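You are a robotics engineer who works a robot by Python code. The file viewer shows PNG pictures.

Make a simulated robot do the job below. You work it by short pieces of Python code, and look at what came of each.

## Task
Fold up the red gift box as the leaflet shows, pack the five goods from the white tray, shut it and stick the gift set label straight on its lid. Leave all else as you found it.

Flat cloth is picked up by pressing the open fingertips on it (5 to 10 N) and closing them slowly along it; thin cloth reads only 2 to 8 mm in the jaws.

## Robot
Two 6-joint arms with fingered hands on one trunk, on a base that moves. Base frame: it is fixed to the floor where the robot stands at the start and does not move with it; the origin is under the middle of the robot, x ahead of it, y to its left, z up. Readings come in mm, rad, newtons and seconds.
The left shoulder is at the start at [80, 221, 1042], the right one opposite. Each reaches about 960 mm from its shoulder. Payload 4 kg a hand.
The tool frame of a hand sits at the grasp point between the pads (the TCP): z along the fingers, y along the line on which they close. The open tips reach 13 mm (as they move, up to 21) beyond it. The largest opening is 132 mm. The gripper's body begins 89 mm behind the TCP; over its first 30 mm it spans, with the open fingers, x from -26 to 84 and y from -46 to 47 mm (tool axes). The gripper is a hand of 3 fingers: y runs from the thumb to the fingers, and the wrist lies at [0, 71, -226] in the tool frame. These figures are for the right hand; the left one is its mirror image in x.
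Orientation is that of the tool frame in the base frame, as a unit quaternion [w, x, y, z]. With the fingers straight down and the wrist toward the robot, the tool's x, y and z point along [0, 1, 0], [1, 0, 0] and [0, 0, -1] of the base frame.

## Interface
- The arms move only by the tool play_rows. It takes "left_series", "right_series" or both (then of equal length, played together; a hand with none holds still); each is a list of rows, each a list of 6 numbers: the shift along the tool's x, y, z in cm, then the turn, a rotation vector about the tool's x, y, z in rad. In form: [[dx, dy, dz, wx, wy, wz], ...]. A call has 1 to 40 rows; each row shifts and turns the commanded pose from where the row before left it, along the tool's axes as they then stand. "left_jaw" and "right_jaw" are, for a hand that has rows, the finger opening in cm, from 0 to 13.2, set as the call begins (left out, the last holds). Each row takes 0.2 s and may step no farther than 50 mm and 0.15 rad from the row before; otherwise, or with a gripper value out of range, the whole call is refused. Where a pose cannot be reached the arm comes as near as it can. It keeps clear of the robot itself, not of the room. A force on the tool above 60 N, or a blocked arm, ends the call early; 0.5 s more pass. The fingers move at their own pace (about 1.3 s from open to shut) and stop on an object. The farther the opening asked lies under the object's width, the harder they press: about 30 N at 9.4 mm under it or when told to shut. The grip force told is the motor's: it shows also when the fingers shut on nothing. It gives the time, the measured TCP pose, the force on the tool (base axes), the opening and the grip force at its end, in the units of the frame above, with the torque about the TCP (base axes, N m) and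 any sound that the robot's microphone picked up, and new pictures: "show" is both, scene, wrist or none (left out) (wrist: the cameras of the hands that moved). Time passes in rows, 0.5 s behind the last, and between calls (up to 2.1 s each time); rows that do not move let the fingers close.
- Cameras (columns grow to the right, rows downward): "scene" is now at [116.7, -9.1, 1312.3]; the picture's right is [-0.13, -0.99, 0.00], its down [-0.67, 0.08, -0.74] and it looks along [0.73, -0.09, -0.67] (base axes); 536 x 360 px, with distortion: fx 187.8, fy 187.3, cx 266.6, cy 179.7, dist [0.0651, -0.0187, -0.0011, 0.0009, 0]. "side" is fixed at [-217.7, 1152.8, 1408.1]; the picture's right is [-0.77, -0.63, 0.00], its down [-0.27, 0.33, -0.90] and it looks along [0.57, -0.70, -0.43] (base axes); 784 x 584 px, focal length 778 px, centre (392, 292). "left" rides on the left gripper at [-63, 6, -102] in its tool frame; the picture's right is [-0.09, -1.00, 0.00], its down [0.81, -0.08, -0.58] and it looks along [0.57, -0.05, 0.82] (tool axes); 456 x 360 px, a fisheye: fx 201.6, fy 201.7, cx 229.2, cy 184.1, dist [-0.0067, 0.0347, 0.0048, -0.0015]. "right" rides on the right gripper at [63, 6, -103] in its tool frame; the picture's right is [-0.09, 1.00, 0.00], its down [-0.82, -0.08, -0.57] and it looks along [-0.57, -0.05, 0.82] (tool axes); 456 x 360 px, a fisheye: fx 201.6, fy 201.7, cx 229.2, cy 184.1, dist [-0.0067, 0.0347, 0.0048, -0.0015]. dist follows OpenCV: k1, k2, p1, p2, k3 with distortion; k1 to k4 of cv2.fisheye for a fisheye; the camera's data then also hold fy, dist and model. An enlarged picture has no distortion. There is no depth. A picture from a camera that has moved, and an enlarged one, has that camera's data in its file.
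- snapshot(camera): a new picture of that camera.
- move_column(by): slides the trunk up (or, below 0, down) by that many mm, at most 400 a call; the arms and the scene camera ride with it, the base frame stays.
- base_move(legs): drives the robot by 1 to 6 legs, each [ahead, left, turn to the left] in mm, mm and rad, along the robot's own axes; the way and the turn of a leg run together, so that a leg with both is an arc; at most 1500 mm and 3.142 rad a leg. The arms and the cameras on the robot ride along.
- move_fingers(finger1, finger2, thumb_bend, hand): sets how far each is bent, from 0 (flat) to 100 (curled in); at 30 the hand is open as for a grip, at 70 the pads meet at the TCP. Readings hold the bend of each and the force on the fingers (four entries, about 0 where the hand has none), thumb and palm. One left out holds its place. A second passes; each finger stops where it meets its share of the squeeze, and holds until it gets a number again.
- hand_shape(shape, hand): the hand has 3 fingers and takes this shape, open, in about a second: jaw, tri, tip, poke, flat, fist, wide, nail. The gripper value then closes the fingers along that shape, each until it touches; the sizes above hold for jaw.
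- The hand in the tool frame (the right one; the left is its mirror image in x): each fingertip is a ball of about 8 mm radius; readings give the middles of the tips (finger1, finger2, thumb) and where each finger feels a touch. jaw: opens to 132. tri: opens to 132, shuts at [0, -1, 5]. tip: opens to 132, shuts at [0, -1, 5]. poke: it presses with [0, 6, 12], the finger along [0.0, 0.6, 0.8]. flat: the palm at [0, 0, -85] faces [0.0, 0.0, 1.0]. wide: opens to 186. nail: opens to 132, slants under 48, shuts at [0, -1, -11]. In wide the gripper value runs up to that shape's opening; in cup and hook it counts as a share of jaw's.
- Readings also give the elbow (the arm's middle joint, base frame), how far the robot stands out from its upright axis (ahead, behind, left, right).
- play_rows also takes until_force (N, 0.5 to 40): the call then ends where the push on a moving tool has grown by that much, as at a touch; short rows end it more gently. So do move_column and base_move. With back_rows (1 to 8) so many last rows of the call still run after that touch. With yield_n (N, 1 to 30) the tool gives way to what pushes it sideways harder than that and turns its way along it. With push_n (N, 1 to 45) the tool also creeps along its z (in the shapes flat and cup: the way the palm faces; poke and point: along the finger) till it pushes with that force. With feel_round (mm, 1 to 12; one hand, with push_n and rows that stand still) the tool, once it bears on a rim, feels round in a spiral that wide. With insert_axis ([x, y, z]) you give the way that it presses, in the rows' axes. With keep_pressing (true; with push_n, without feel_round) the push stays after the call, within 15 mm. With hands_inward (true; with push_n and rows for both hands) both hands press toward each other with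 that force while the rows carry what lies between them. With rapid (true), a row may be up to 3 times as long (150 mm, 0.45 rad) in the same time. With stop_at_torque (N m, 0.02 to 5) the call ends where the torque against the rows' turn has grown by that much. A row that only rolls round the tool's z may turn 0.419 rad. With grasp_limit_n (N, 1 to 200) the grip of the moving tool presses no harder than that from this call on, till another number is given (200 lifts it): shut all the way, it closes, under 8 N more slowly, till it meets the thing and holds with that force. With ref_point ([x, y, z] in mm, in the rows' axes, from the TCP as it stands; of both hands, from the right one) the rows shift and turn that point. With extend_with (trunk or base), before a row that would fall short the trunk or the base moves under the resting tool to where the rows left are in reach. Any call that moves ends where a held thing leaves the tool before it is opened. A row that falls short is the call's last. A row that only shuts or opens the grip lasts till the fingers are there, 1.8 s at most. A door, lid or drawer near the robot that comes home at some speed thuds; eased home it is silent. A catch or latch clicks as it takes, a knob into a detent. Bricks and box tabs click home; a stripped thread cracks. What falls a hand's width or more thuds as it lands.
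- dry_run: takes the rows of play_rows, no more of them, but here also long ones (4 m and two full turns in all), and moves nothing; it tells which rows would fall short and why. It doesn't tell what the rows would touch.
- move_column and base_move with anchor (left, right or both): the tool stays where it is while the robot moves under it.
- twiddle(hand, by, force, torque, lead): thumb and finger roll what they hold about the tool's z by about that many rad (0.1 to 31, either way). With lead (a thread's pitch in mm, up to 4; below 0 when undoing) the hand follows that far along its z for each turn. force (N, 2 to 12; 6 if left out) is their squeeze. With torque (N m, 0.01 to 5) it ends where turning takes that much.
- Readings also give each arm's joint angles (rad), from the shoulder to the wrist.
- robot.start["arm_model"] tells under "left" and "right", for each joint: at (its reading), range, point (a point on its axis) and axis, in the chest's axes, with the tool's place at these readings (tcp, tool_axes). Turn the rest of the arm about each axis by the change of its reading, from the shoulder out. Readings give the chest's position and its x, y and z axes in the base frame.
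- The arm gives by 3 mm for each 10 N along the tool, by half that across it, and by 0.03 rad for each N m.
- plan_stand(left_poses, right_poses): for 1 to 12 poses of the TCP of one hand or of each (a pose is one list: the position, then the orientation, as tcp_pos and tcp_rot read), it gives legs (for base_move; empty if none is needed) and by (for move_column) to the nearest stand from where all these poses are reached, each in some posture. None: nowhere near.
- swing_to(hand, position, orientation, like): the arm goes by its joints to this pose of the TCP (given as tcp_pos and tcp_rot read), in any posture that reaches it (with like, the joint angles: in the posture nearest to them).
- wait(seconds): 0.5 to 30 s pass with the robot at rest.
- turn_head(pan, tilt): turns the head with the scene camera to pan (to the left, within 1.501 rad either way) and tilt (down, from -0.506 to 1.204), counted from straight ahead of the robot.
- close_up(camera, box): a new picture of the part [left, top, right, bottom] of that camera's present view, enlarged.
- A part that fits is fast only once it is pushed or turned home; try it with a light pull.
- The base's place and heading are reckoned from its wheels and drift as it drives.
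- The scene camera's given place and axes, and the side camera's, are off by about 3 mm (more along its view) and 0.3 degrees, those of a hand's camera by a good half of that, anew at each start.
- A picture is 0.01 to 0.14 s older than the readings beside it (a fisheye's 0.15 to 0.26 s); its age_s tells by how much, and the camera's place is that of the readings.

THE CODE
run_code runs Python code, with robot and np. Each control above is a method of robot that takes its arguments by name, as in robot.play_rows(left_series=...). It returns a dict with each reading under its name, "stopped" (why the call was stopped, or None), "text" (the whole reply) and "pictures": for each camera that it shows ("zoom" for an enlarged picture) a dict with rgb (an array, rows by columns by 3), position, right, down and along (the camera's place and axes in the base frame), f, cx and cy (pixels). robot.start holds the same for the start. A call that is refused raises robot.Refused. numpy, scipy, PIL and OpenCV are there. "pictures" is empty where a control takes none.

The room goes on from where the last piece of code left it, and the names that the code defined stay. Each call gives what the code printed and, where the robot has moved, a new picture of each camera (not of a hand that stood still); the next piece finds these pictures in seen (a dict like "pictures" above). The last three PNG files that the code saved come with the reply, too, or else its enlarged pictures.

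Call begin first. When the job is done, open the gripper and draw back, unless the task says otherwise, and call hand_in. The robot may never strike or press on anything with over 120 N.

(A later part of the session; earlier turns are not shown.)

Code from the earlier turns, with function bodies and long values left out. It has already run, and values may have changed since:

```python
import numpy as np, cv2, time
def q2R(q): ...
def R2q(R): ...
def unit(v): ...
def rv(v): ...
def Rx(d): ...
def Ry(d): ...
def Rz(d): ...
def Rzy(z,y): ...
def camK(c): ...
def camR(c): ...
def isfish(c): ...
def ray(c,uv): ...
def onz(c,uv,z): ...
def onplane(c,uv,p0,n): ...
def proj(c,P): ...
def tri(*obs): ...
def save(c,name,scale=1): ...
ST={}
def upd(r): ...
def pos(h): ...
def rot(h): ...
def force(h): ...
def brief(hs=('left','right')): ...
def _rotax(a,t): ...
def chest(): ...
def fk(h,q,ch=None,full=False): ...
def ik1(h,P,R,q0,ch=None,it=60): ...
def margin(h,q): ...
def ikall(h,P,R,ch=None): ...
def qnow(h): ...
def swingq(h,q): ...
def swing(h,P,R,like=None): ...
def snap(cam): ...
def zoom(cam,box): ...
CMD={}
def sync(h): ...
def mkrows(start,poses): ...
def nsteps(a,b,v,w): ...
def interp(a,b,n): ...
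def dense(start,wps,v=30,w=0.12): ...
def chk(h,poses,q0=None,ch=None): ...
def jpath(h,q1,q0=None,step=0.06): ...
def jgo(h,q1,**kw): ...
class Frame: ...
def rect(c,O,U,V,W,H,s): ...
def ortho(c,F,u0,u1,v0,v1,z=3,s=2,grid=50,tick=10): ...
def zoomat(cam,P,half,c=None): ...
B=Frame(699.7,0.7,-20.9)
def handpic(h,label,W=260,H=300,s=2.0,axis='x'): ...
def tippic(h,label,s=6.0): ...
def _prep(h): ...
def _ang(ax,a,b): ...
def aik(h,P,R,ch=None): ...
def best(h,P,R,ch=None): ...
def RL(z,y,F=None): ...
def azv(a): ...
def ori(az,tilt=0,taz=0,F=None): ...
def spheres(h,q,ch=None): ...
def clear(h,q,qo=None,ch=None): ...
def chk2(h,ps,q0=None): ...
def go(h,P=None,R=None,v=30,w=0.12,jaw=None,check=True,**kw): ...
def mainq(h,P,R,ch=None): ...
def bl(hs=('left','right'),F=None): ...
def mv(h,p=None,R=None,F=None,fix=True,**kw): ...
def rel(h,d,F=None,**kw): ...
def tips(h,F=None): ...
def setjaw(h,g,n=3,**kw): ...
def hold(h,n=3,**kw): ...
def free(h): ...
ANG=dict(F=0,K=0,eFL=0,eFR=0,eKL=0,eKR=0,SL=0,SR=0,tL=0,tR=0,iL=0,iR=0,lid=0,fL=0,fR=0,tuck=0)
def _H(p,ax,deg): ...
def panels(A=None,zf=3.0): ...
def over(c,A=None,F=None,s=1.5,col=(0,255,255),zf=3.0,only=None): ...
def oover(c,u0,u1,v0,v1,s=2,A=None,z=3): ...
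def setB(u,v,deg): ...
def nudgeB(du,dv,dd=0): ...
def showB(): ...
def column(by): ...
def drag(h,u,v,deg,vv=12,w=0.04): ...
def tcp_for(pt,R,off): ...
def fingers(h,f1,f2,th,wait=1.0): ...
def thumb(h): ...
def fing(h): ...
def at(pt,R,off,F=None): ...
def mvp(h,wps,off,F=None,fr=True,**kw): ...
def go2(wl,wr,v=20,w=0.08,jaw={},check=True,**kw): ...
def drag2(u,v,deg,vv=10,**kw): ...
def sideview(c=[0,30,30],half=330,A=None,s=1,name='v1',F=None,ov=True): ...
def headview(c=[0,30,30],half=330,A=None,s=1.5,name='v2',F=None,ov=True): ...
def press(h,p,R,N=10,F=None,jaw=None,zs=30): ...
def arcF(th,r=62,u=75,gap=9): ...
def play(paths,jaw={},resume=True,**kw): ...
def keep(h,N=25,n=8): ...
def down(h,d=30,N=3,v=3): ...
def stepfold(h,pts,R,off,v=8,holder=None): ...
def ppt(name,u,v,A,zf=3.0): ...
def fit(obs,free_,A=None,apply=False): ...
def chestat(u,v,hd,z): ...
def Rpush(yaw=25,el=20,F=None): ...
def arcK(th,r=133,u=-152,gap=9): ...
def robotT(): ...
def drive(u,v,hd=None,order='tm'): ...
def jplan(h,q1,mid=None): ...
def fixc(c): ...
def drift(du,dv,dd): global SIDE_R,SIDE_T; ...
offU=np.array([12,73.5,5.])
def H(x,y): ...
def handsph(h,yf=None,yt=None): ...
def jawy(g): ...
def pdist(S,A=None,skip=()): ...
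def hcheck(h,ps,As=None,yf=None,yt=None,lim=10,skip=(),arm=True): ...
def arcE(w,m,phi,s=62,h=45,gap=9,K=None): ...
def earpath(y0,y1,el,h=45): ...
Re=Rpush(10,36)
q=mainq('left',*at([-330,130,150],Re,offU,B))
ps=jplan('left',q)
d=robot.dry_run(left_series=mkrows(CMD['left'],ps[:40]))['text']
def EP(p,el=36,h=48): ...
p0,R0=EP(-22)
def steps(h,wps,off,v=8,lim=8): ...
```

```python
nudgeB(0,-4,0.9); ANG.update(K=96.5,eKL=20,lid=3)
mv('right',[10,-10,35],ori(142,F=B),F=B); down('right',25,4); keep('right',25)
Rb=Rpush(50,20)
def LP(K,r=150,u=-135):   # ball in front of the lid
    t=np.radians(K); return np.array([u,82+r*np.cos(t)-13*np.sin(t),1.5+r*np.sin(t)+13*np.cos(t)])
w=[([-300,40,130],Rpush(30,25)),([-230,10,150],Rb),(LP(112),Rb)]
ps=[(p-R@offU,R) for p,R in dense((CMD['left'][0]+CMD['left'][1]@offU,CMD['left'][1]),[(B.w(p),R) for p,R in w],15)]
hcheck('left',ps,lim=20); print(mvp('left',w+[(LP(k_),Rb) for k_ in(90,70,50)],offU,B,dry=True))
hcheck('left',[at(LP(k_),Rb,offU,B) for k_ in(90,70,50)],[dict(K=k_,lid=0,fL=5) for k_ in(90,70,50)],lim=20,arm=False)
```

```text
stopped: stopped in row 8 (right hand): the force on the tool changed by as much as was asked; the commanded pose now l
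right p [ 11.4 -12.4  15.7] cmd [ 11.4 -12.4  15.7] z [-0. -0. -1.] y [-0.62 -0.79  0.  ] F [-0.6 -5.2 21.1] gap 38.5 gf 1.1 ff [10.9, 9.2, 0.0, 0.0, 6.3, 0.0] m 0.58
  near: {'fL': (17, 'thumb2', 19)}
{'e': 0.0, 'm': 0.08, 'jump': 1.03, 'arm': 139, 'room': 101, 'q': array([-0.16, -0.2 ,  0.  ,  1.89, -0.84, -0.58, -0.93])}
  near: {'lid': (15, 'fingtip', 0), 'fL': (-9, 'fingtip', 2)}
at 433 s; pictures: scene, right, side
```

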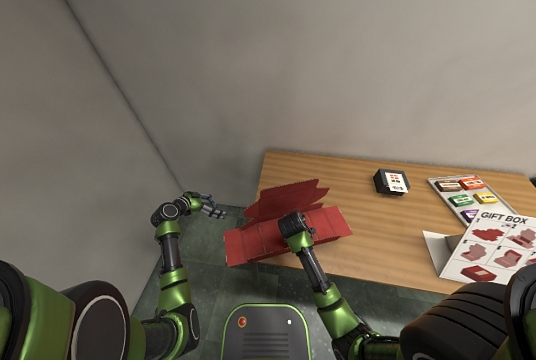

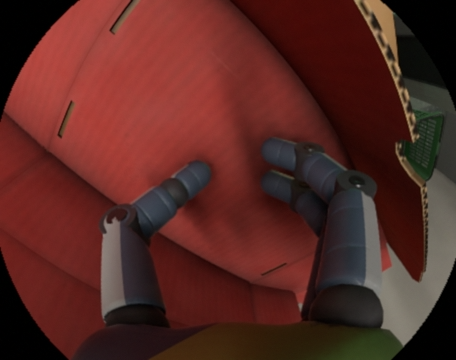

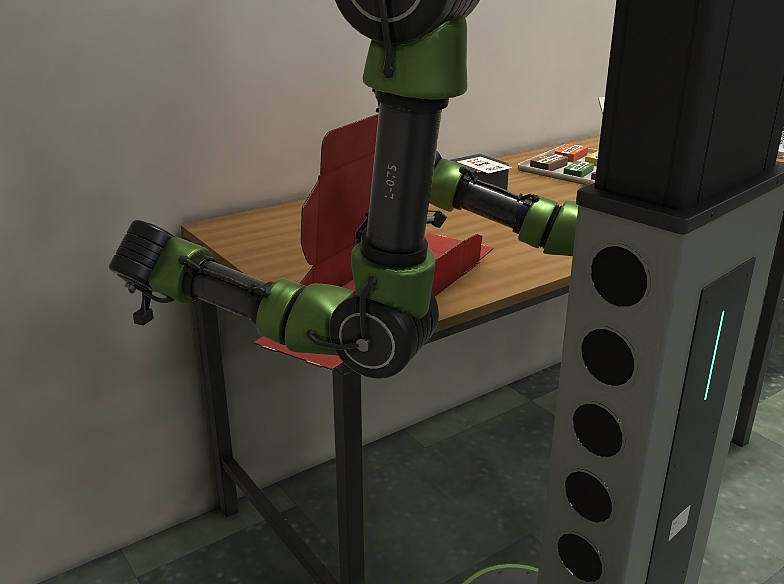

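```python
Rb=Rpush(48,36)
w=[([-300,50,130],Rpush(25,40)),([-230,10,150],Rb),(LP(112),Rb)]
print(mvp('left',w+[(LP(k_),Rb) for k_ in(90,70,50)],offU,B,dry=True))
hcheck('left',[at(LP(k_),Rb,offU,B) for k_ in(90,70,50)],[dict(K=k_,lid=0,fL=5) for k_ in(90,70,50)],lim=20,arm=False)
mvp('left',w,offU,B,v=20)
steps('left',[(k_,(LP(k_),Rb)) for k_ in(95,80,68,58)],offU,lim=4)
z0=sideview([-30,100,110],260,A=dict(K=65,lid=-10,fL=0),name='v0')
mvp('left',[(LP(k_),Rb) for k_ in(80,95,110)],offU,B,fr=False,v=10)
zh=headview([0,50,60],360,A=dict(K=92,lid=0)); z=sideview([-30,60,110],260,A=dict(K=92,lid=0))
```

```text
{'e': 0.0, 'm': 0.13, 'jump': 0.36, 'arm': 127, 'room': 138, 'q': array([-0.16, -0.11,  0.  ,  1.98, -0.56, -0.89, -1.41])}
  near: {'lid': (14, 'fingtip', 0), 'fL': (-5, 'fingtip', 2)}
  >> left hand out of reach, approached as far as the arm can: row 7 (row 7: the arm would meet the robot's body; short by 11.0 mm and 0.052 rad)
Traceback (most recent call last):
  File "code66", line 6, in <module>
    steps('left',[(k_,(LP(k_),Rb)) for k_ in(95,80,68,58)],offU,lim=4)
    ~~~~~^^^^^^^^^^^^^^^^^^^^^^^^^^^^^^^^^^^^^^^^^^^^^^^^^^^^^^^^^^^^^
  File "code63", line 10, in steps
    mvp(h,[(p,R)],off,B,fr=False,v=v,w=0.05); hold(h,3); f=np.array(ST.get(h+'_mean force',force(h)))@B.M
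    ~~~^^^^^^^^^^^^^^^^^^^^^^^^^^^^^^^^^^^^^
Exception: bad path {'e': 0.0, 'm': 0.27, 'jump': 1.43, 'arm': 128, 'room': 141, 'q': array([-0.35, -0.37,  0.  ,  2.27, -0.7 , -1.03, -1.25])}
at 435 s; pictures: scene, left, side
```

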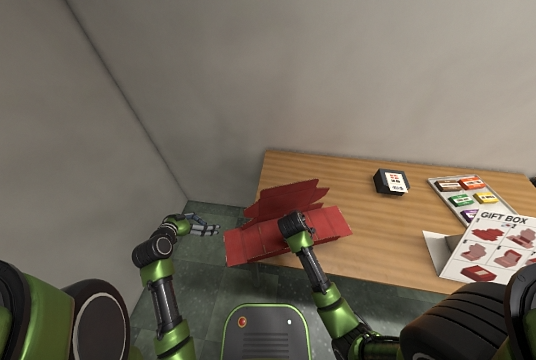

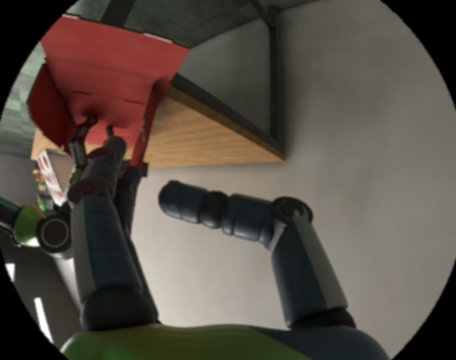

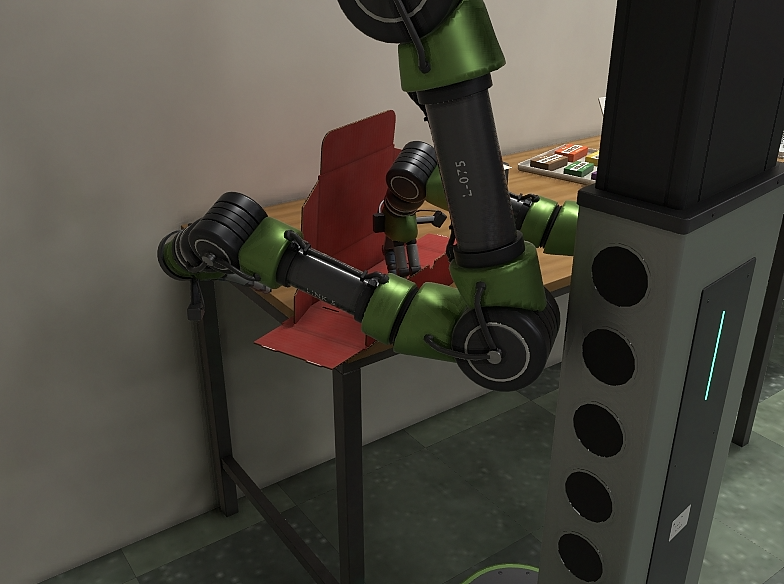

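```python
src=open('lib15.py').read().replace("        for h,p in seg.items(): CMD[h]=p[-1]\n","        for h,p in seg.items(): CMD[h]=p[-1]\n        if not r['stopped'] and 'out of reach' in r['text']:\n            for h in seg: sync(h)\n            raise Exception('fell short')\n")
open('lib15.py','w').write(src); exec(src)
sync('left'); sync('right'); rel('right',[0,0,110])
mv('left',[-260,180,200],ori(225))
column(90)
mv('right',[400,150,290],ori(140))
bl()
```

```text
left p [-258.3  178.8  292.7] cmd [-259.2  179.1  290.9] z [-0. -0. -1.] y [ 0.7  -0.71  0.  ] F [-0.1  0.2 -0.1] gap 42.9 gf 0.0 ff [0.0, 0.1, 0.1, 0.0, 0.0, 0.0] m 0.21
right p [398.9 149.9 289.6] cmd [400. 150. 290.] z [-0.  0. -1.] y [-0.64 -0.77 -0.  ] F [0.1 0.7 0.2] gap 38.3 gf 0.1 ff [0.0, 0.1, 0.0, 0.1, 0.0, 0.1] m 0.16
at 443 s; pictures: scene, right, left, side
```

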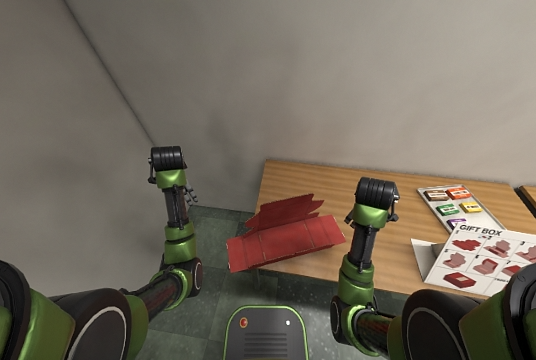

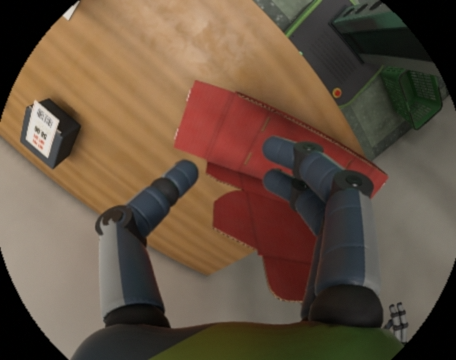

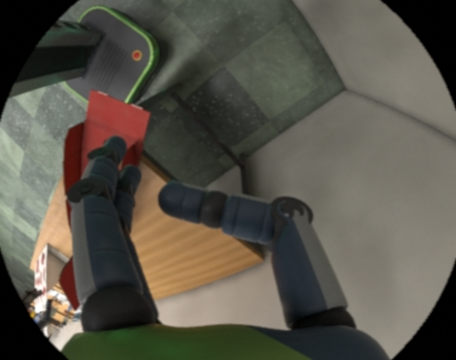

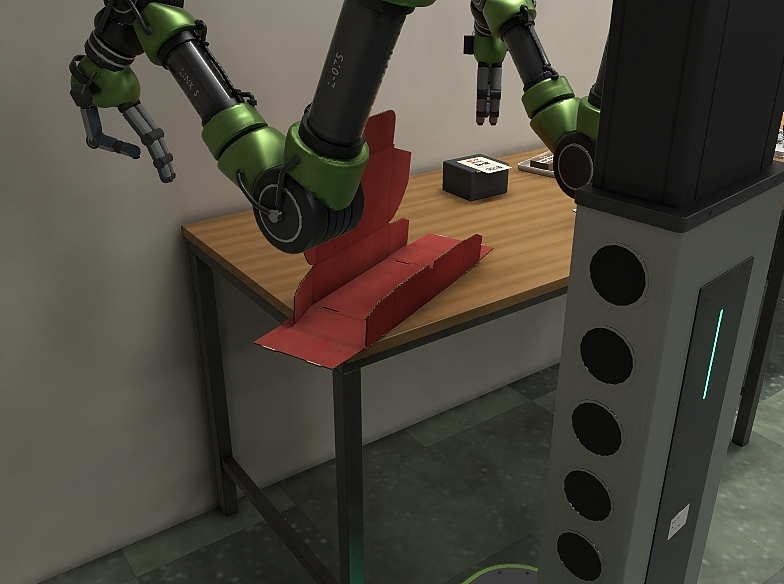

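```python
drive(160,-490); drive(325,-490,0); bl()
upd(robot.hand_shape(shape='jaw',hand='left'))
mv('left',[-60,-80,230],ori(220)); mv('right',[560,-60,230],ori(150))
zh=headview([0,30,40],360); z=sideview([-30,40,110],260)
```

```text
drive None [ 168.8 -485.8    8. ]
drive None [ 317.6 -491.1   -0. ]
left p [ -3.5  55.2 293.3] cmd [ -3.5  55.2 293.3] z [-0. -0. -1.] y [ 0.6 -0.8 -0. ] F [0.7 1.  0.3] gap 42.9 gf 0.1 ff [0.1, 0.0, 0.1, 0.0, 0.0, 0.1] m 0.21
right p [642.  -67.7 288.5] cmd [642.  -67.7 288.5] z [ 0.  0. -1.] y [-0.74 -0.67 -0.  ] F [-0.3  0.   0.3] gap 38.3 gf 0.1 ff [0.1, 0.0, 0.0, 0.0, 0.0, 0.0] m 0.16
at 452 s; pictures: scene, right, left, side, v2.png, v1.png
```

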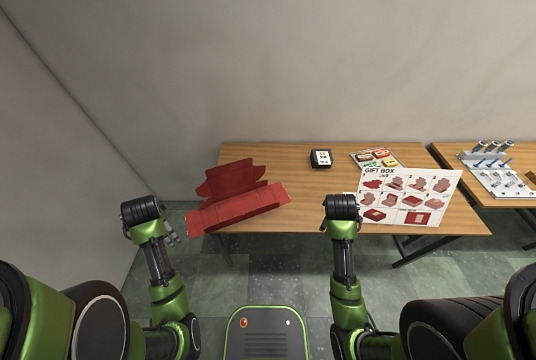

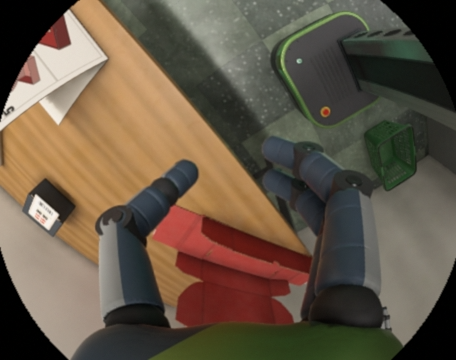

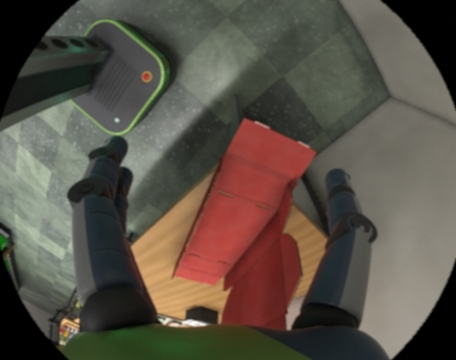

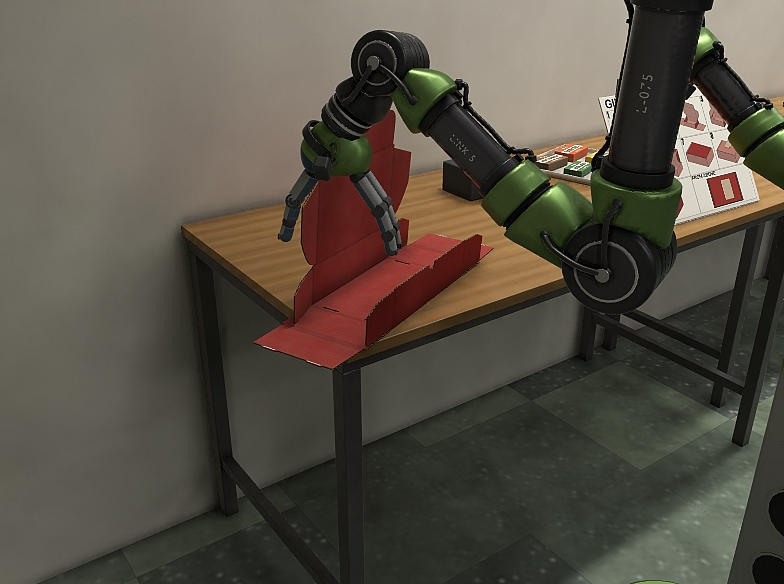

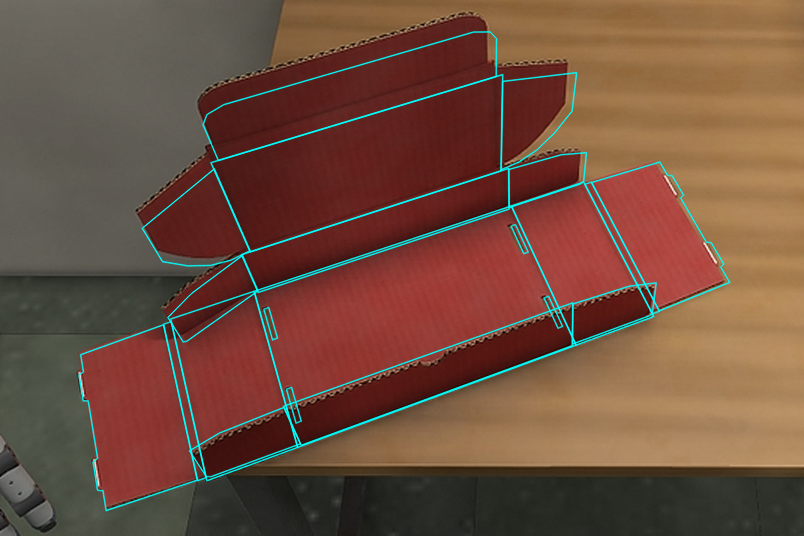

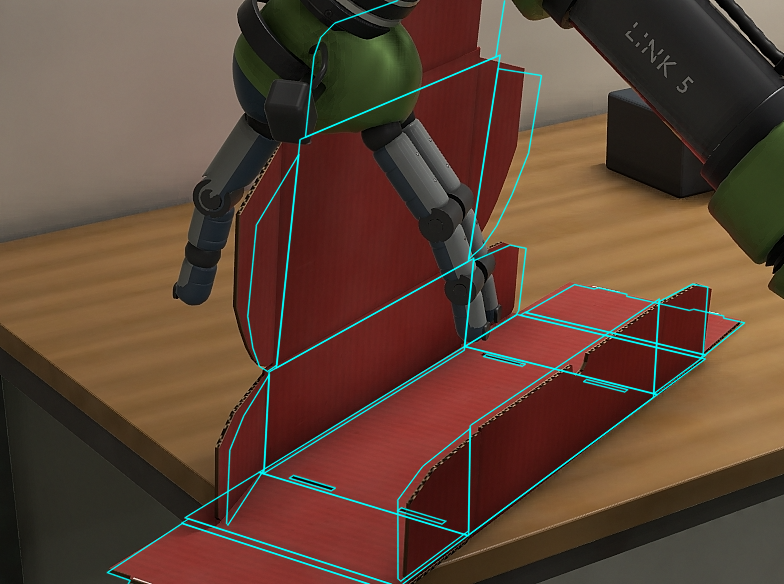

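```python
o=[(z,(279,147),'lid',(-115.5,318,3)),(z,(479,48),'lid',(115.5,318,3)),(z,(523,68),'fR',(181,287,3)),(z,(238,212),'fL',(-181,287,3)),(z,(517,248),'eKR',(201,141,3)),(z,(218,447),'eKL',(-201,141,3)),(z,(404,508),'eFL',(-201,-141,3)),(z,(710,290),'eFR',(201,-141,3)),(z,(742,322),'iR',(282,-76)),(z,(109,573),'iL',(-282,76)),(z,(290,478),'base',(-117.5,60)),(z,(484,355),'base',(117.5,60)),(z,(263,372),'K',(-119,158))]
fit(o,['du','dv','dd','K','lid','fL','eKL','F'],apply=True); showB()
mv('left',[-38,-86,130],ori(180,F=B),F=B,jaw=45); mv('left',[-38,-85,54],F=B)
setjaw('left',0,n=5,grasp_limit_n=22); bl('left',B); rel('left',[0,0,2])
drag('left',300,110,6,vv=10); drag('left',325,56,-1,vv=8); hold('left'); bl('left',B)
zh=headview([0,30,40],360); z=sideview([0,20,60],300)
```

```text
{'du': -3.1, 'dv': -1.5, 'dd': 0.4, 'K': 91.8, 'lid': 4.6, 'fL': 15.6, 'eKL': 17.5, 'F': 85.1} res mm [ 0.2 -7.8  0.3  1.7 -0.1  2.6 -0.8  4.   0.5 -0.4  0.  -0.2  0.5 -2.2  0.5 -0.8 -0.1  1.  -1.1  1.9  1.7 -0.  -2.3  2.   0.7 -1.9]
B in T [171.1 134.4   0. ] 22.7
left p [-36.7 -83.1  54.7] cmd [-38. -85.  54.] z [ 0. -0. -1.] y [ 0. -1.  0.] F [-0.   0.   0.1] gap 0.7 gf 22.1 ff [10.7, 9.4, 0.1, 0.0, 20.1, 0.1] m 0.58
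left p [-39.3 -85.9  55.8] cmd [-38. -85.  56.] z [ 0. -0. -1.] y [ 0. -1.  0.] F [-0.3  0.1 -0.6] gap 0.9 gf 22.2 ff [12.2, 8.6, 0.1, 0.1, 20.9, 0.0] m 0.44
at 464 s; pictures: scene, left, side, v2.png, v1.png
```

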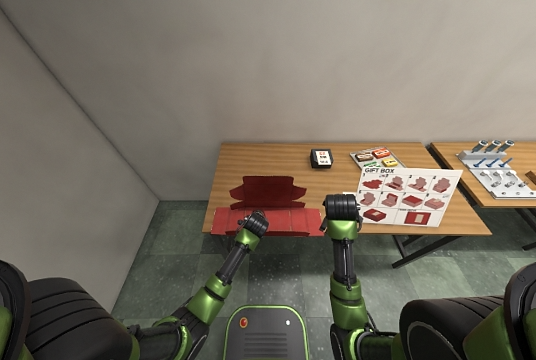

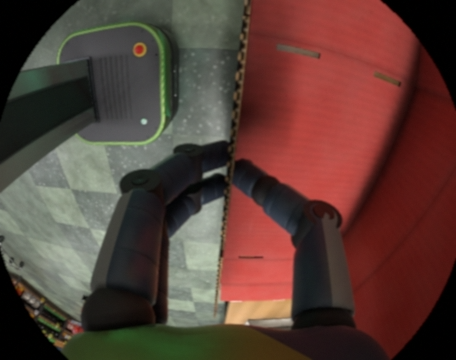

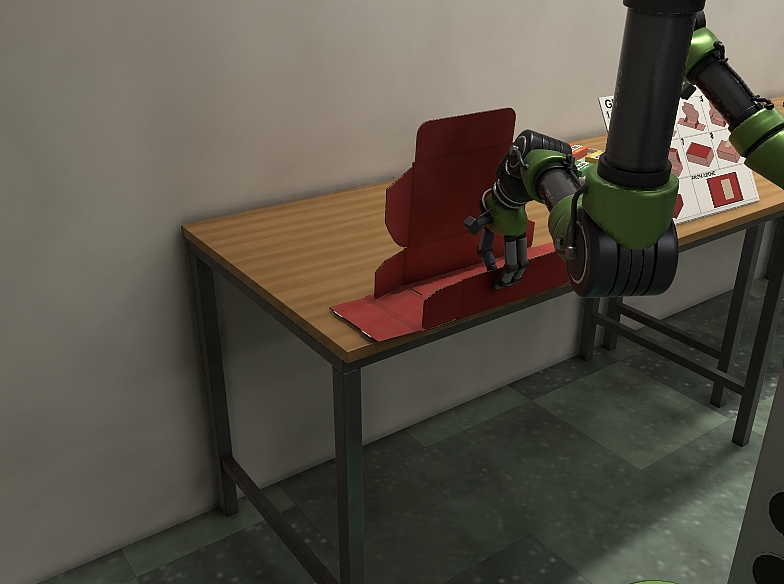

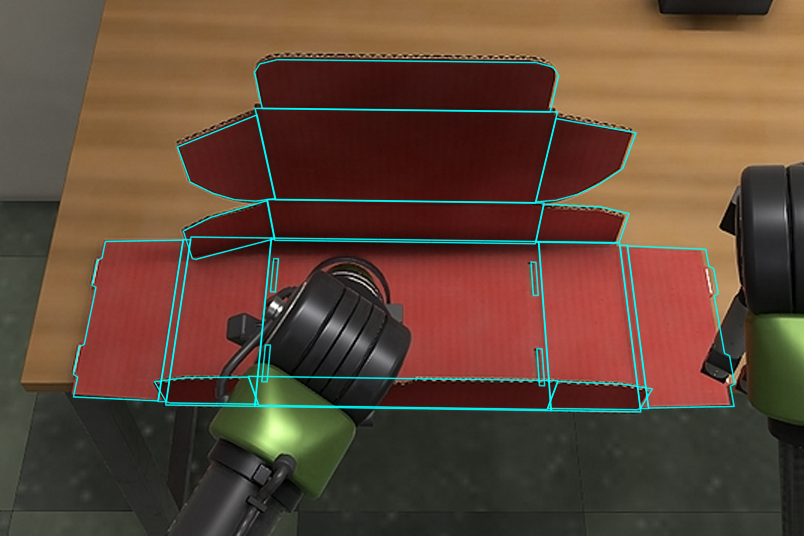

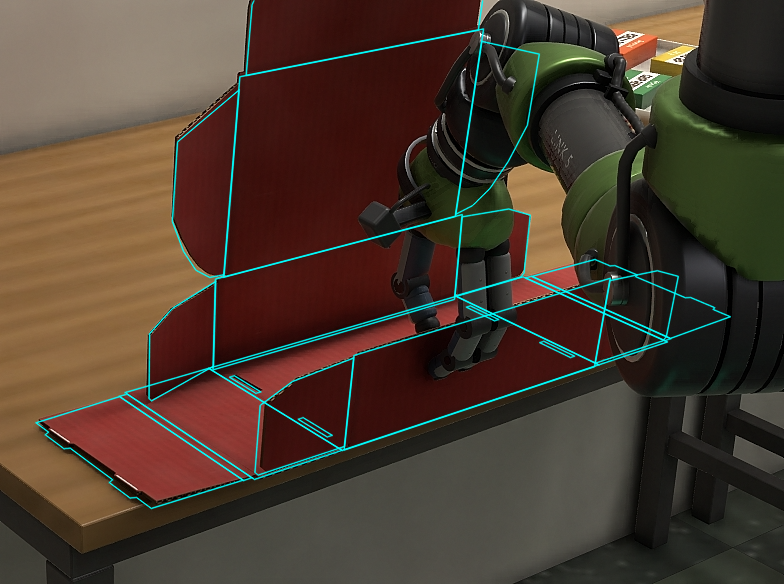

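```python
rel('left',[0,0,-2]); setjaw('left',60,n=4); rel('left',[0,0,70])
mv('left',[-120,-150,130],ori(195),F=B)
mv('right',[55,8,130],ori(125,F=B),F=B,jaw=40); 
hcheck('right',[(B.w([55,8,16]),ori(125,F=B))],dict(F=128),lim=25)
mv('right',[55,8,35],F=B); down('right',25,4); keep('right',25)
Rf=ori(190,30,0,B); off=fing('left'); print(off)
w=[(arcF(t,r=62,u=-85),Rf) for t in(65,80,95,110,120,129)]
print(mvp('left',w,off,B,dry=True)); hcheck('left',[at(p,R,off,B) for p,R in w],[dict(F=t) for t in(85,85,95,110,120,126)],lim=20,arm=False)
```

```text
near: {'base': (0, 'fingtip', 0), 'F': (-8, 'fing1', 0), 'lid': (13, 'box', 0), 'table': (3, 'fingtip', 0)}
stopped: stopped in row 8 (right hand): the force on the tool changed by as much as was asked; the commanded pose now l
right p [54.4  7.9 17.5] cmd [54.4  7.9 17.5] z [ 0.  0. -1.] y [-0.82 -0.57 -0.  ] F [ 2.2 -4.5 20.3] gap 40.8 gf 0.0 ff [9.0, 6.1, 0.0, 0.0, 10.7, 0.0] m 0.59
[ 0.2 37.9  5. ]
{'e': 0.0, 'm': 0.46, 'jump': 0.17, 'arm': 16, 'room': 136, 'q': array([-0.47, -0.17,  0.  ,  1.73, -0.97, -0.66, -1.97])}
  near: {'F': (-5, 'fingtip', 5), 'eFL': (17, 'fingtip', 5)}
at 477 s; pictures: scene, right, left, side
```

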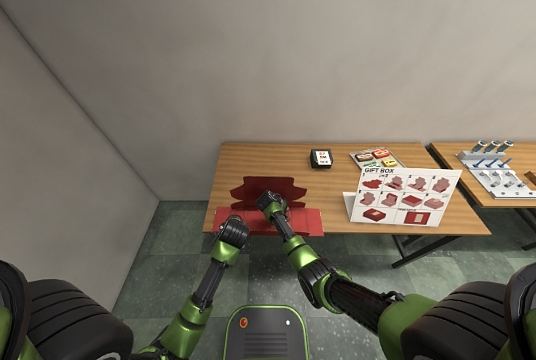

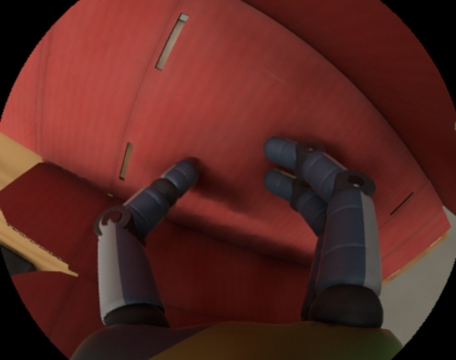

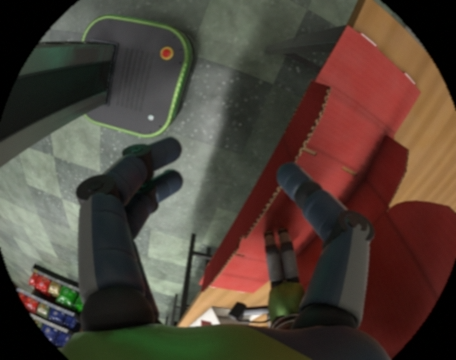

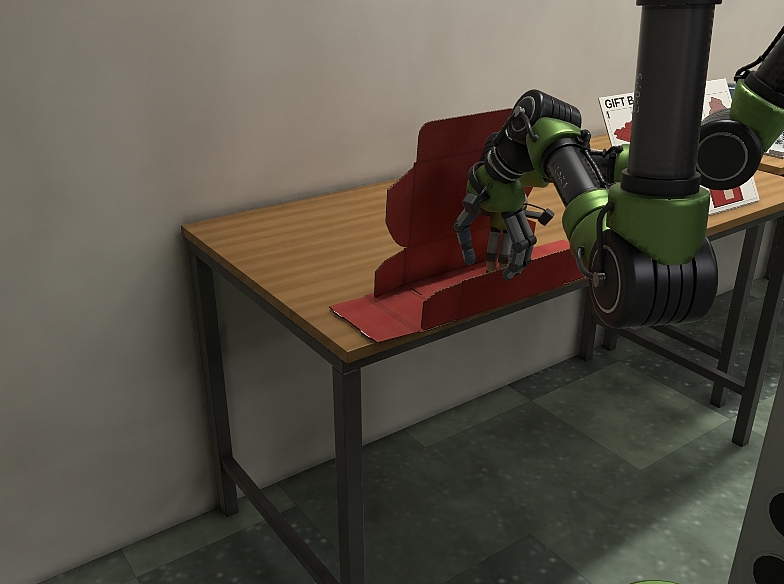

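```python
sync('right'); rel('right',[0,0,15])
Rh=ori(103,F=B)
hcheck('right',[(B.w([80,8,16]),Rh)],dict(F=126),lim=25,yf=20,yt=-21,arm=False); print(chk2('right',dense(CMD['right'],[(B.w([80,8,32]),Rh)])))
mv('right',[80,8,32],Rh,F=B,jaw=25); down('right',22,4); keep('right',25)
w=[(arcF(t,r=62,u=-85),Rf) for t in(62,80,95,110,120,128)]
print(mvp('left',w,off,B,dry=True))
mvp('left',[([-85,-150,100],Rf),w[0]],off,B,v=20)
steps('left',list(zip((80,95,110,120,128),w[1:])),off,lim=7)
z0=sideview([-100,-40,30],170,A=dict(F=124),name='v0')
mvp('left',[w[3],w[1],w[0]],off,B,fr=False,v=10)
z=sideview([-100,-40,30],170,A=dict(F=93))
```

```text
near: {'base': (0, 'fingtip', 0), 'F': (12, 'fing1', 0), 'lid': (6, 'box', 0), 'tuck': (12, 'wrist', 0), 'SR': (18, 'thumb2', 0), 'table': (3, 'fingtip', 0)}
{'e': 0.0, 'm': 0.35, 'jump': 0.08, 'arm': 67, 'room': 104, 'q': array([-0.42,  0.35,  0.  ,  1.16, -0.68, -1.66, -1.38])}
stopped: stopped in row 7 (right hand): the force on the tool changed by as much as was asked; the commanded pose now l
right p [80.4  9.  15.9] cmd [80.4  9.  15.9] z [ 0.  0. -1.] y [-0.97 -0.23 -0.  ] F [ 0.4 -3.9 20. ] gap 26.5 gf 0.1 ff [6.4, 6.1, 0.0, 0.1, 12.3, 0.1] m 0.4
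{'e': 0.0, 'm': 0.45, 'jump': 0.17, 'arm': 38, 'room': 136, 'q': array([-0.47, -0.17,  0.  ,  1.74, -0.97, -0.67, -1.97])}
80 F [-0.   0.1  0.2] [0.0, 0.1, 0.0, 0.1, 0.0, 0.1] at [ -83.8 -101.6   60.6] | other [ 1.3 -4.8 24.3]
95 F [-0.2 -1.1 -0.6] [0.1, 0.9, 0.1, 0.0, 0.0, 0.0] at [-85.  -84.3  63.8] | other [ 1.1 -4.5 24. ]
110 F [ 0.1 -2.2  0.1] [0.0, 1.9, 0.0, 0.1, 0.1, 0.1] at [-85.  -68.7  63.8] | other [ 0.9 -5.2 24.7]
120 F [-0.9 -3.   0.5] [0.0, 2.9, 0.0, 0.0, 0.1, 0.0] at [-85.  -58.3  59.9] | other [ 2.  -4.2 24.1]
128 F [-0.4 -3.3  0.9] [0.0, 3.6, 0.0, 0.0, 0.0, 0.0] at [-85.7 -50.1  56.4] | other [ 1.8 -4.1 23.7]
at 498 s; pictures: scene, right, left, side, v0.png, v1.png
```

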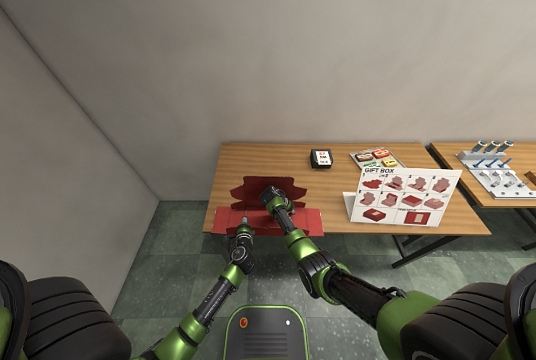

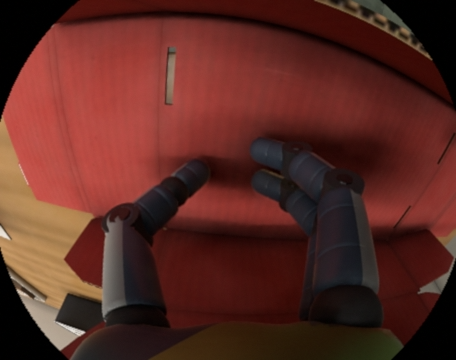

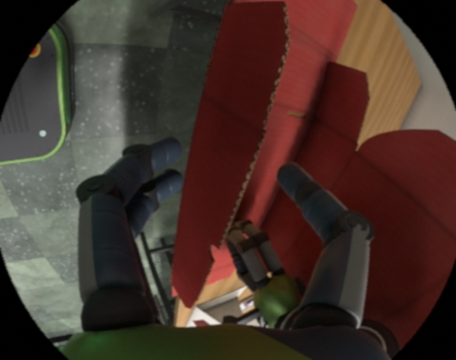

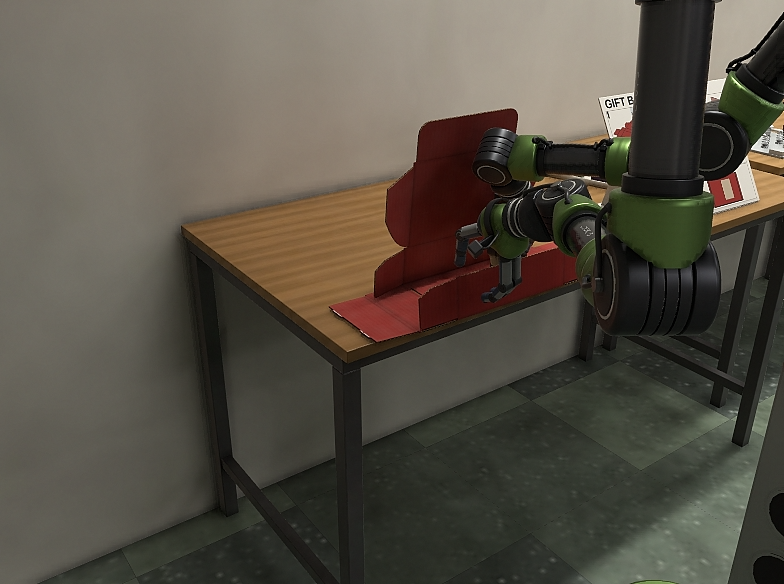

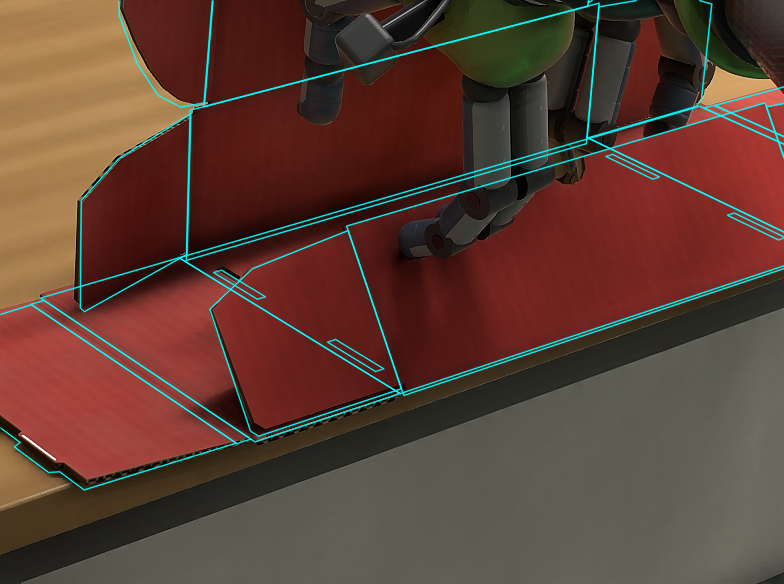

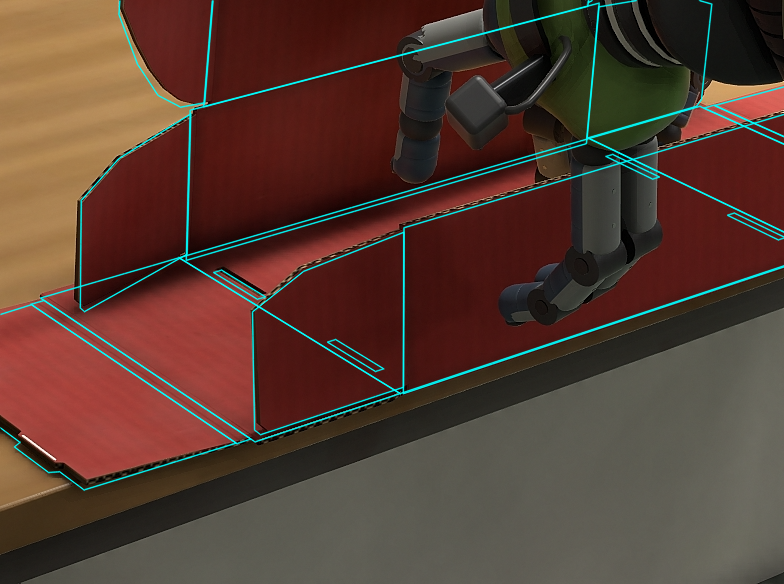

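```python
ANG.update(F=93,K=91.5); nudgeB(1,0)
mv('left',[-200,-150,150],ori(215),F=B); fingers('left',30,30,100)
def EP(p,el=36):
    s=np.interp(p,[0,60],[54,60]); h=np.interp(p,[10,70],[38,50])
    return (arcE('K','L',p,s=s,K=91.5,h=h),Rpush(10+32*max(p,0)/130,el))
p0,R0=EP(-8)
w=[([-290,-20,130],Rpush(30,45)),(p0+[-80,10,40],R0),(p0,R0)]
print(mvp('left',w+[EP(p) for p in(20,60,100,128)],offU,B,dry=True))
mvp('left',w,offU,B,v=22)
ok=steps('left',[(p,EP(p)) for p in(20,40,60,85,105,120,130)],offU,lim=4)
z0=sideview([-100,20,30],170,A=dict(eKL=125),name='v0'); zh=headview([-60,20,40],220,A=dict(eKL=125))
```

```text
{'e': 1.177, 'm': 0.0, 'jump': 0.62, 'arm': 155, 'room': 35, 'q': array([ 0.04,  0.03,  0.  ,  1.34,  0.31, -0.29, -2.35])}
Traceback (most recent call last):
  File "code72", line 9, in <module>
    mvp('left',w,offU,B,v=22)
    ~~~^^^^^^^^^^^^^^^^^^^^^^
Exception: bad path {'e': 1.186, 'm': 0.0, 'jump': 0.46, 'arm': 153, 'room': 68, 'q': array([ 0.3 ,  0.85,  0.  ,  0.03,  1.64, -0.7 , -3.  ])}
at 502 s; pictures: scene, left, side
```

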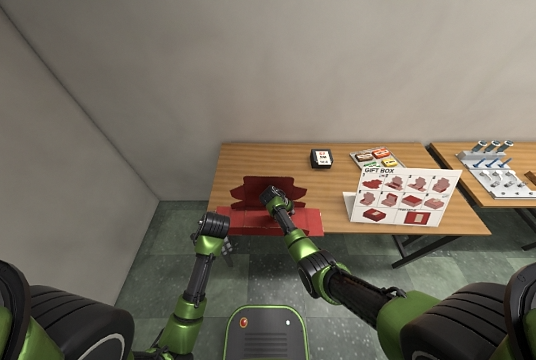

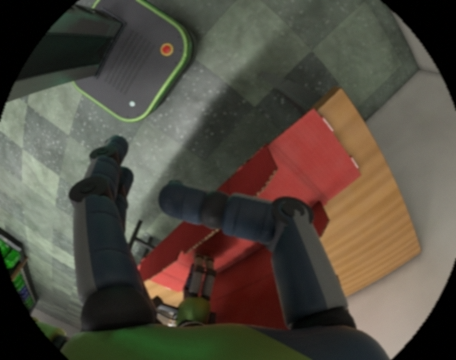

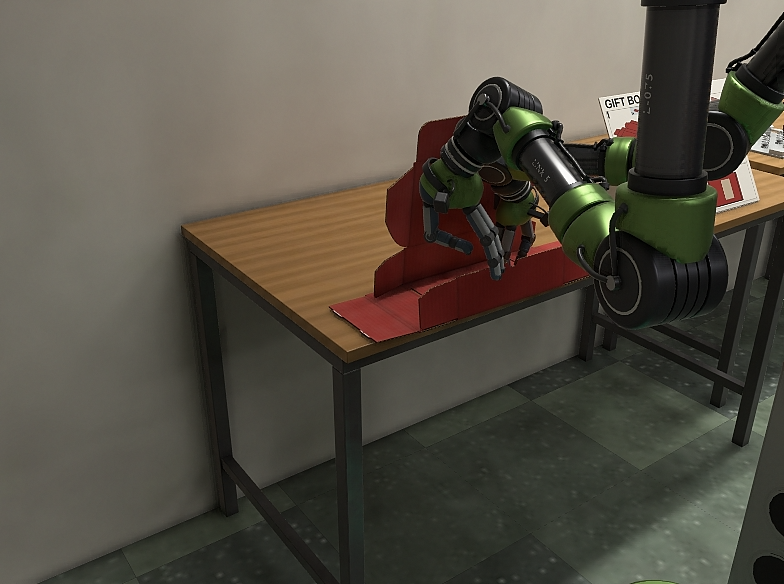

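```python
src=open('lib20.py').read().replace("            v=[np.interp(y,tab[:,0],tab[:,i]) for i in range(1,6)]; ch=","            XX","")if False else open('lib20.py').read()
src=src.replace("        for x in xs:\n","        if FLAT.get(h): ch=[(32,-86,11),(30,-38,10),(21,-4,8.5),(11,13,8)] if nm=='fing' else [(-28,-86,11),(-8,-44,10),(7,-15,8.5),(19,4,8)]\n        for x in xs:\n")
src="FLAT={}\n"+src+r'''
def shape(h,s):
    FLAT[h]=(s=='flat'); return upd(robot.hand_shape(shape=s,hand=h))
def Rp(h,yaw,el,roll=0,F=None):
    """pusher pointing inward (yaw 0) or further ahead (yaw>0), el down; roll 0: fingers on the robot's side, >0 fingers on top"""
    a,e=np.radians(yaw),np.radians(el); s=1 if h=='left' else -1
    z=np.array([s*np.cos(a)*np.cos(e),np.sin(a)*np.cos(e),-np.sin(e)]); y0=np.array([s*np.sin(a),-np.cos(a),0]); up=np.cross(y0,z); up=up*np.sign(up[2])
    r=np.radians(roll); return RL(z,y0*np.cos(r)+up*np.sin(r),F or B)
def pathm(h,ps,ch=None):
    out=[]
    for P,R in ps:
        s=aik(h,P,R,ch)
        if not s: return -9,None
        out.append(s[int(np.argmin([abs(q[4]) for q in s]))])
    Q=np.array(out); m=min(min(margin(h,q),abs(q[5])+0.1) for q in Q)
    if len(Q)>1 and np.abs(np.diff(Q,axis=0)).max()>1.5: m=-1
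    return round(float(m),2),Q
'''
open('lib20.py','w').write(src); exec(src)
FLAT['left']=True; offF=np.array([0,11,13.])
phs=[-10,20,40,60,85,105,128]
def EPf(p,y0,y1,el,ro,h_='left'):
    s=np.interp(p,[0,60],[62,60]); hh=np.interp(p,[10,70],[36,44])
    return (arcE('K','L' if h_=='left' else 'R',p,s=s,K=91.5,h=hh,gap=15),Rp(h_,y0+(y1-y0)*max(p,0)/130,el,ro))
for y0,y1,el,ro in[(0,35,45,40),(10,35,45,40),(10,35,45,60),(10,35,45,90),(20,35,50,50),(10,30,40,90),(20,30,45,90)]:
    ps=[at(*EPf(p,y0,y1,el,ro),offF,B) for p in phs]; m,Q=pathm('left',ps); print(y0,y1,el,ro,m,None if Q is None else (Q[0].round(1),Q[-1].round(1)))
    hcheck('left',ps,[dict(eKL=p) for p in phs],lim=12,arm=False)
```

```text
0 35 45 40 0.38 (array([ 0.2,  0.5,  0. ,  0.8,  0.4, -0.9, -2.6]), array([-0.1,  0. ,  0. ,  1.6, -0.1, -1. , -1.5]))
  near: {'eFL': (6, 'cam', 6), 'eKL': (-9, 'fing2', 0)}
10 35 45 40 0.62 (array([ 0.2,  0.4,  0. ,  1. ,  0.3, -0.9, -2.4]), array([-0.1,  0. ,  0. ,  1.6, -0.1, -1. , -1.5]))
  near: {'eFL': (6, 'cam', 6), 'eKL': (-9, 'fing2', 0)}
10 35 45 60 0.77 (array([ 0.1,  0.5,  0. ,  0.9,  0.2, -1.1, -2. ]), array([-0.1,  0.1,  0. ,  1.5, -0.1, -1.2, -1.3]))
  near: {'eKL': (-10, 'fing1', 1)}
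10 35 45 90 0.46 (array([ 0.1,  0.6,  0. ,  0.7,  0.1, -1.3, -1.6]), array([-0.1,  0.1,  0. ,  1.5,  0.1, -1.5, -0.9]))
  near: {'eKL': (-9, 'fing1', 0)}
20 35 50 50 0.8 (array([ 0.1,  0.4,  0. ,  1.1,  0. , -1. , -1.9]), array([-0.1,  0.1,  0. ,  1.5, -0.2, -1.2, -1.4]))
  near: {'eKL': (-9, 'fing2', 1)}
10 30 40 90 0.51 (array([ 0.2,  0.6,  0. ,  0.6,  0.2, -1.3, -1.6]), array([-0. ,  0.1,  0. ,  1.4,  0.2, -1.5, -1.1]))
  near: {'eKL': (-10, 'fing1', 0)}
20 30 45 90 0.46 (array([ 0.1,  0.5,  0. ,  0.9,  0.1, -1.4, -1.4]), array([-0. ,  0.2,  0. ,  1.4,  0.1, -1.5, -1. ]))
  near: {'eKL': (-10, 'fing1', 0)}
at 502 s; pictures: none, as the robot has not moved
```

```python
lib = r'''
def snug(h,panel,A,p,R,off,side=-1,yf=None,yt=None,parts=None):
    """shift local point p along the panel normal until the hand just touches that panel (side -1: from its outer face)"""
    Hs,N=handsph(h,yf,yt); 
    if parts: Hs=Hs[[any(n.startswith(x) for x in parts) for n in N]]
    n=panels(A)[panel][1][:3,2]*side; p=np.array(p,float)+n*30; others=[k for k in panels(A) if k!=panel]
    for i in range(25):
        P=B.w(p)-R@off; S=np.c_[B.l(P+Hs[:,:3]@R.T),Hs[:,3]]; d=pdist(S,A,others)[panel][0]
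        if abs(d)<0.3: break
        p=p-n*d
    return p
def earwp(h,w,phi,y0,y1,el,ro,s0=60,h0=36,h1=44):
    m='L' if h=='left' else 'R'; R=Rp(h,y0+(y1-y0)*max(phi,0)/130,el,ro); A={'e'+w+m:phi}
    p=arcE(w,m,phi,s=s0,h=np.interp(phi,[10,70],[h0,h1]),gap=9)
    return (snug(h,'e'+w+m,A,p,R,offF),R)
'''
open('lib21.py','w').write(lib); exec(lib)
shape('left','flat'); print(ST['left_fingertips'])
phs=[0,20,40,60,85,105,118,129]
W=[earwp('left','K',p,8,35,45,60) for p in phs]; print(np.array([p for p,_ in W]).round())
hcheck('left',[at(*w_,offF,B) for w_ in W],[dict(eKL=p) for p in phs],lim=12,arm=False)
p0,R0=W[0]
w=[([-270,-40,130],Rp('left',30,50,50)),(p0+[-70,8,45],R0),(p0,R0)]
print(mvp('left',w+W,offF,B,dry=True))
mvp('left',w,offF,B,v=22)
ok=steps('left',list(zip(phs,W))[1:],offF,lim=4)
z0=sideview([-100,20,30],170,A=dict(eKL=125),name='v0'); zh=headview([-60,20,40],220,A=dict(eKL=125))
```

```text
[[-12.4, 33.5, 16.4], [12.2, 34.9, 16.1], [-0.2, 32.9, -5.9]]
[[-183.  110.   38.]
 [-188.   83.   39.]
 [-182.   58.   41.]
 [-166.   37.   43.]
 [-139.   22.   44.]
 [-118.   20.   44.]
 [-106.   22.   44.]
 [ -97.   25.   44.]]
  near: {'eKL': (0, 'fing2', 3)}
{'e': 0.0, 'm': 0.38, 'jump': 0.24, 'arm': 99, 'room': 78, 'q': array([-0.09,  0.06,  0.  ,  1.52, -0.09, -1.24, -1.26])}
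20 F [-1.   1.7  0.1] [0.0, 0.0, 0.1, 0.0, 0.1, 0.1] at [-186.9   82.3   40.5] | other [ 1.3 -6.1 26. ]
40 F [-1.3  1.7  0.5] [0.1, 0.0, 0.0, 0.0, 0.0, 0.0] at [-180.3   54.4   39.2] | other [ 1.9 -5.4 26.1]
60 F [-1.2  1.   0. ] [0.0, 0.0, 0.0, 0.1, 0.0, 0.1] at [-164.9   34.6   42. ] | other [ 1.1 -6.  25.1]
85 F [-1.  -0.2  0.1] [0.0, 0.0, 0.1, 0.0, 0.0, 0.0] at [-136.8   18.7   42.3] | other [-4.7 -4.9 24.8]
105 F [-0.9 -0.1  0.4] [0.1, 0.0, 0.0, 0.0, 0.0, 0.0] at [-117.4   15.9   42.9] | other [-2.7 -2.6 25.1]
118 F [-0.9 -0.5  0.1] [0.1, 0.0, 0.0, 0.0, 0.0, 0.0] at [-104.8   17.6   43.6] | other [-2.4 -2.7 25.4]
129 F [-2.2 -1.4  0.8] [0.0, 0.0, 0.0, 0.0, 0.0, 0.0] at [-95.   20.6  43.3] | other [-2.5 -2.6 25.3]
at 525 s; pictures: scene, right, left, side, v0.png, v2.png
```

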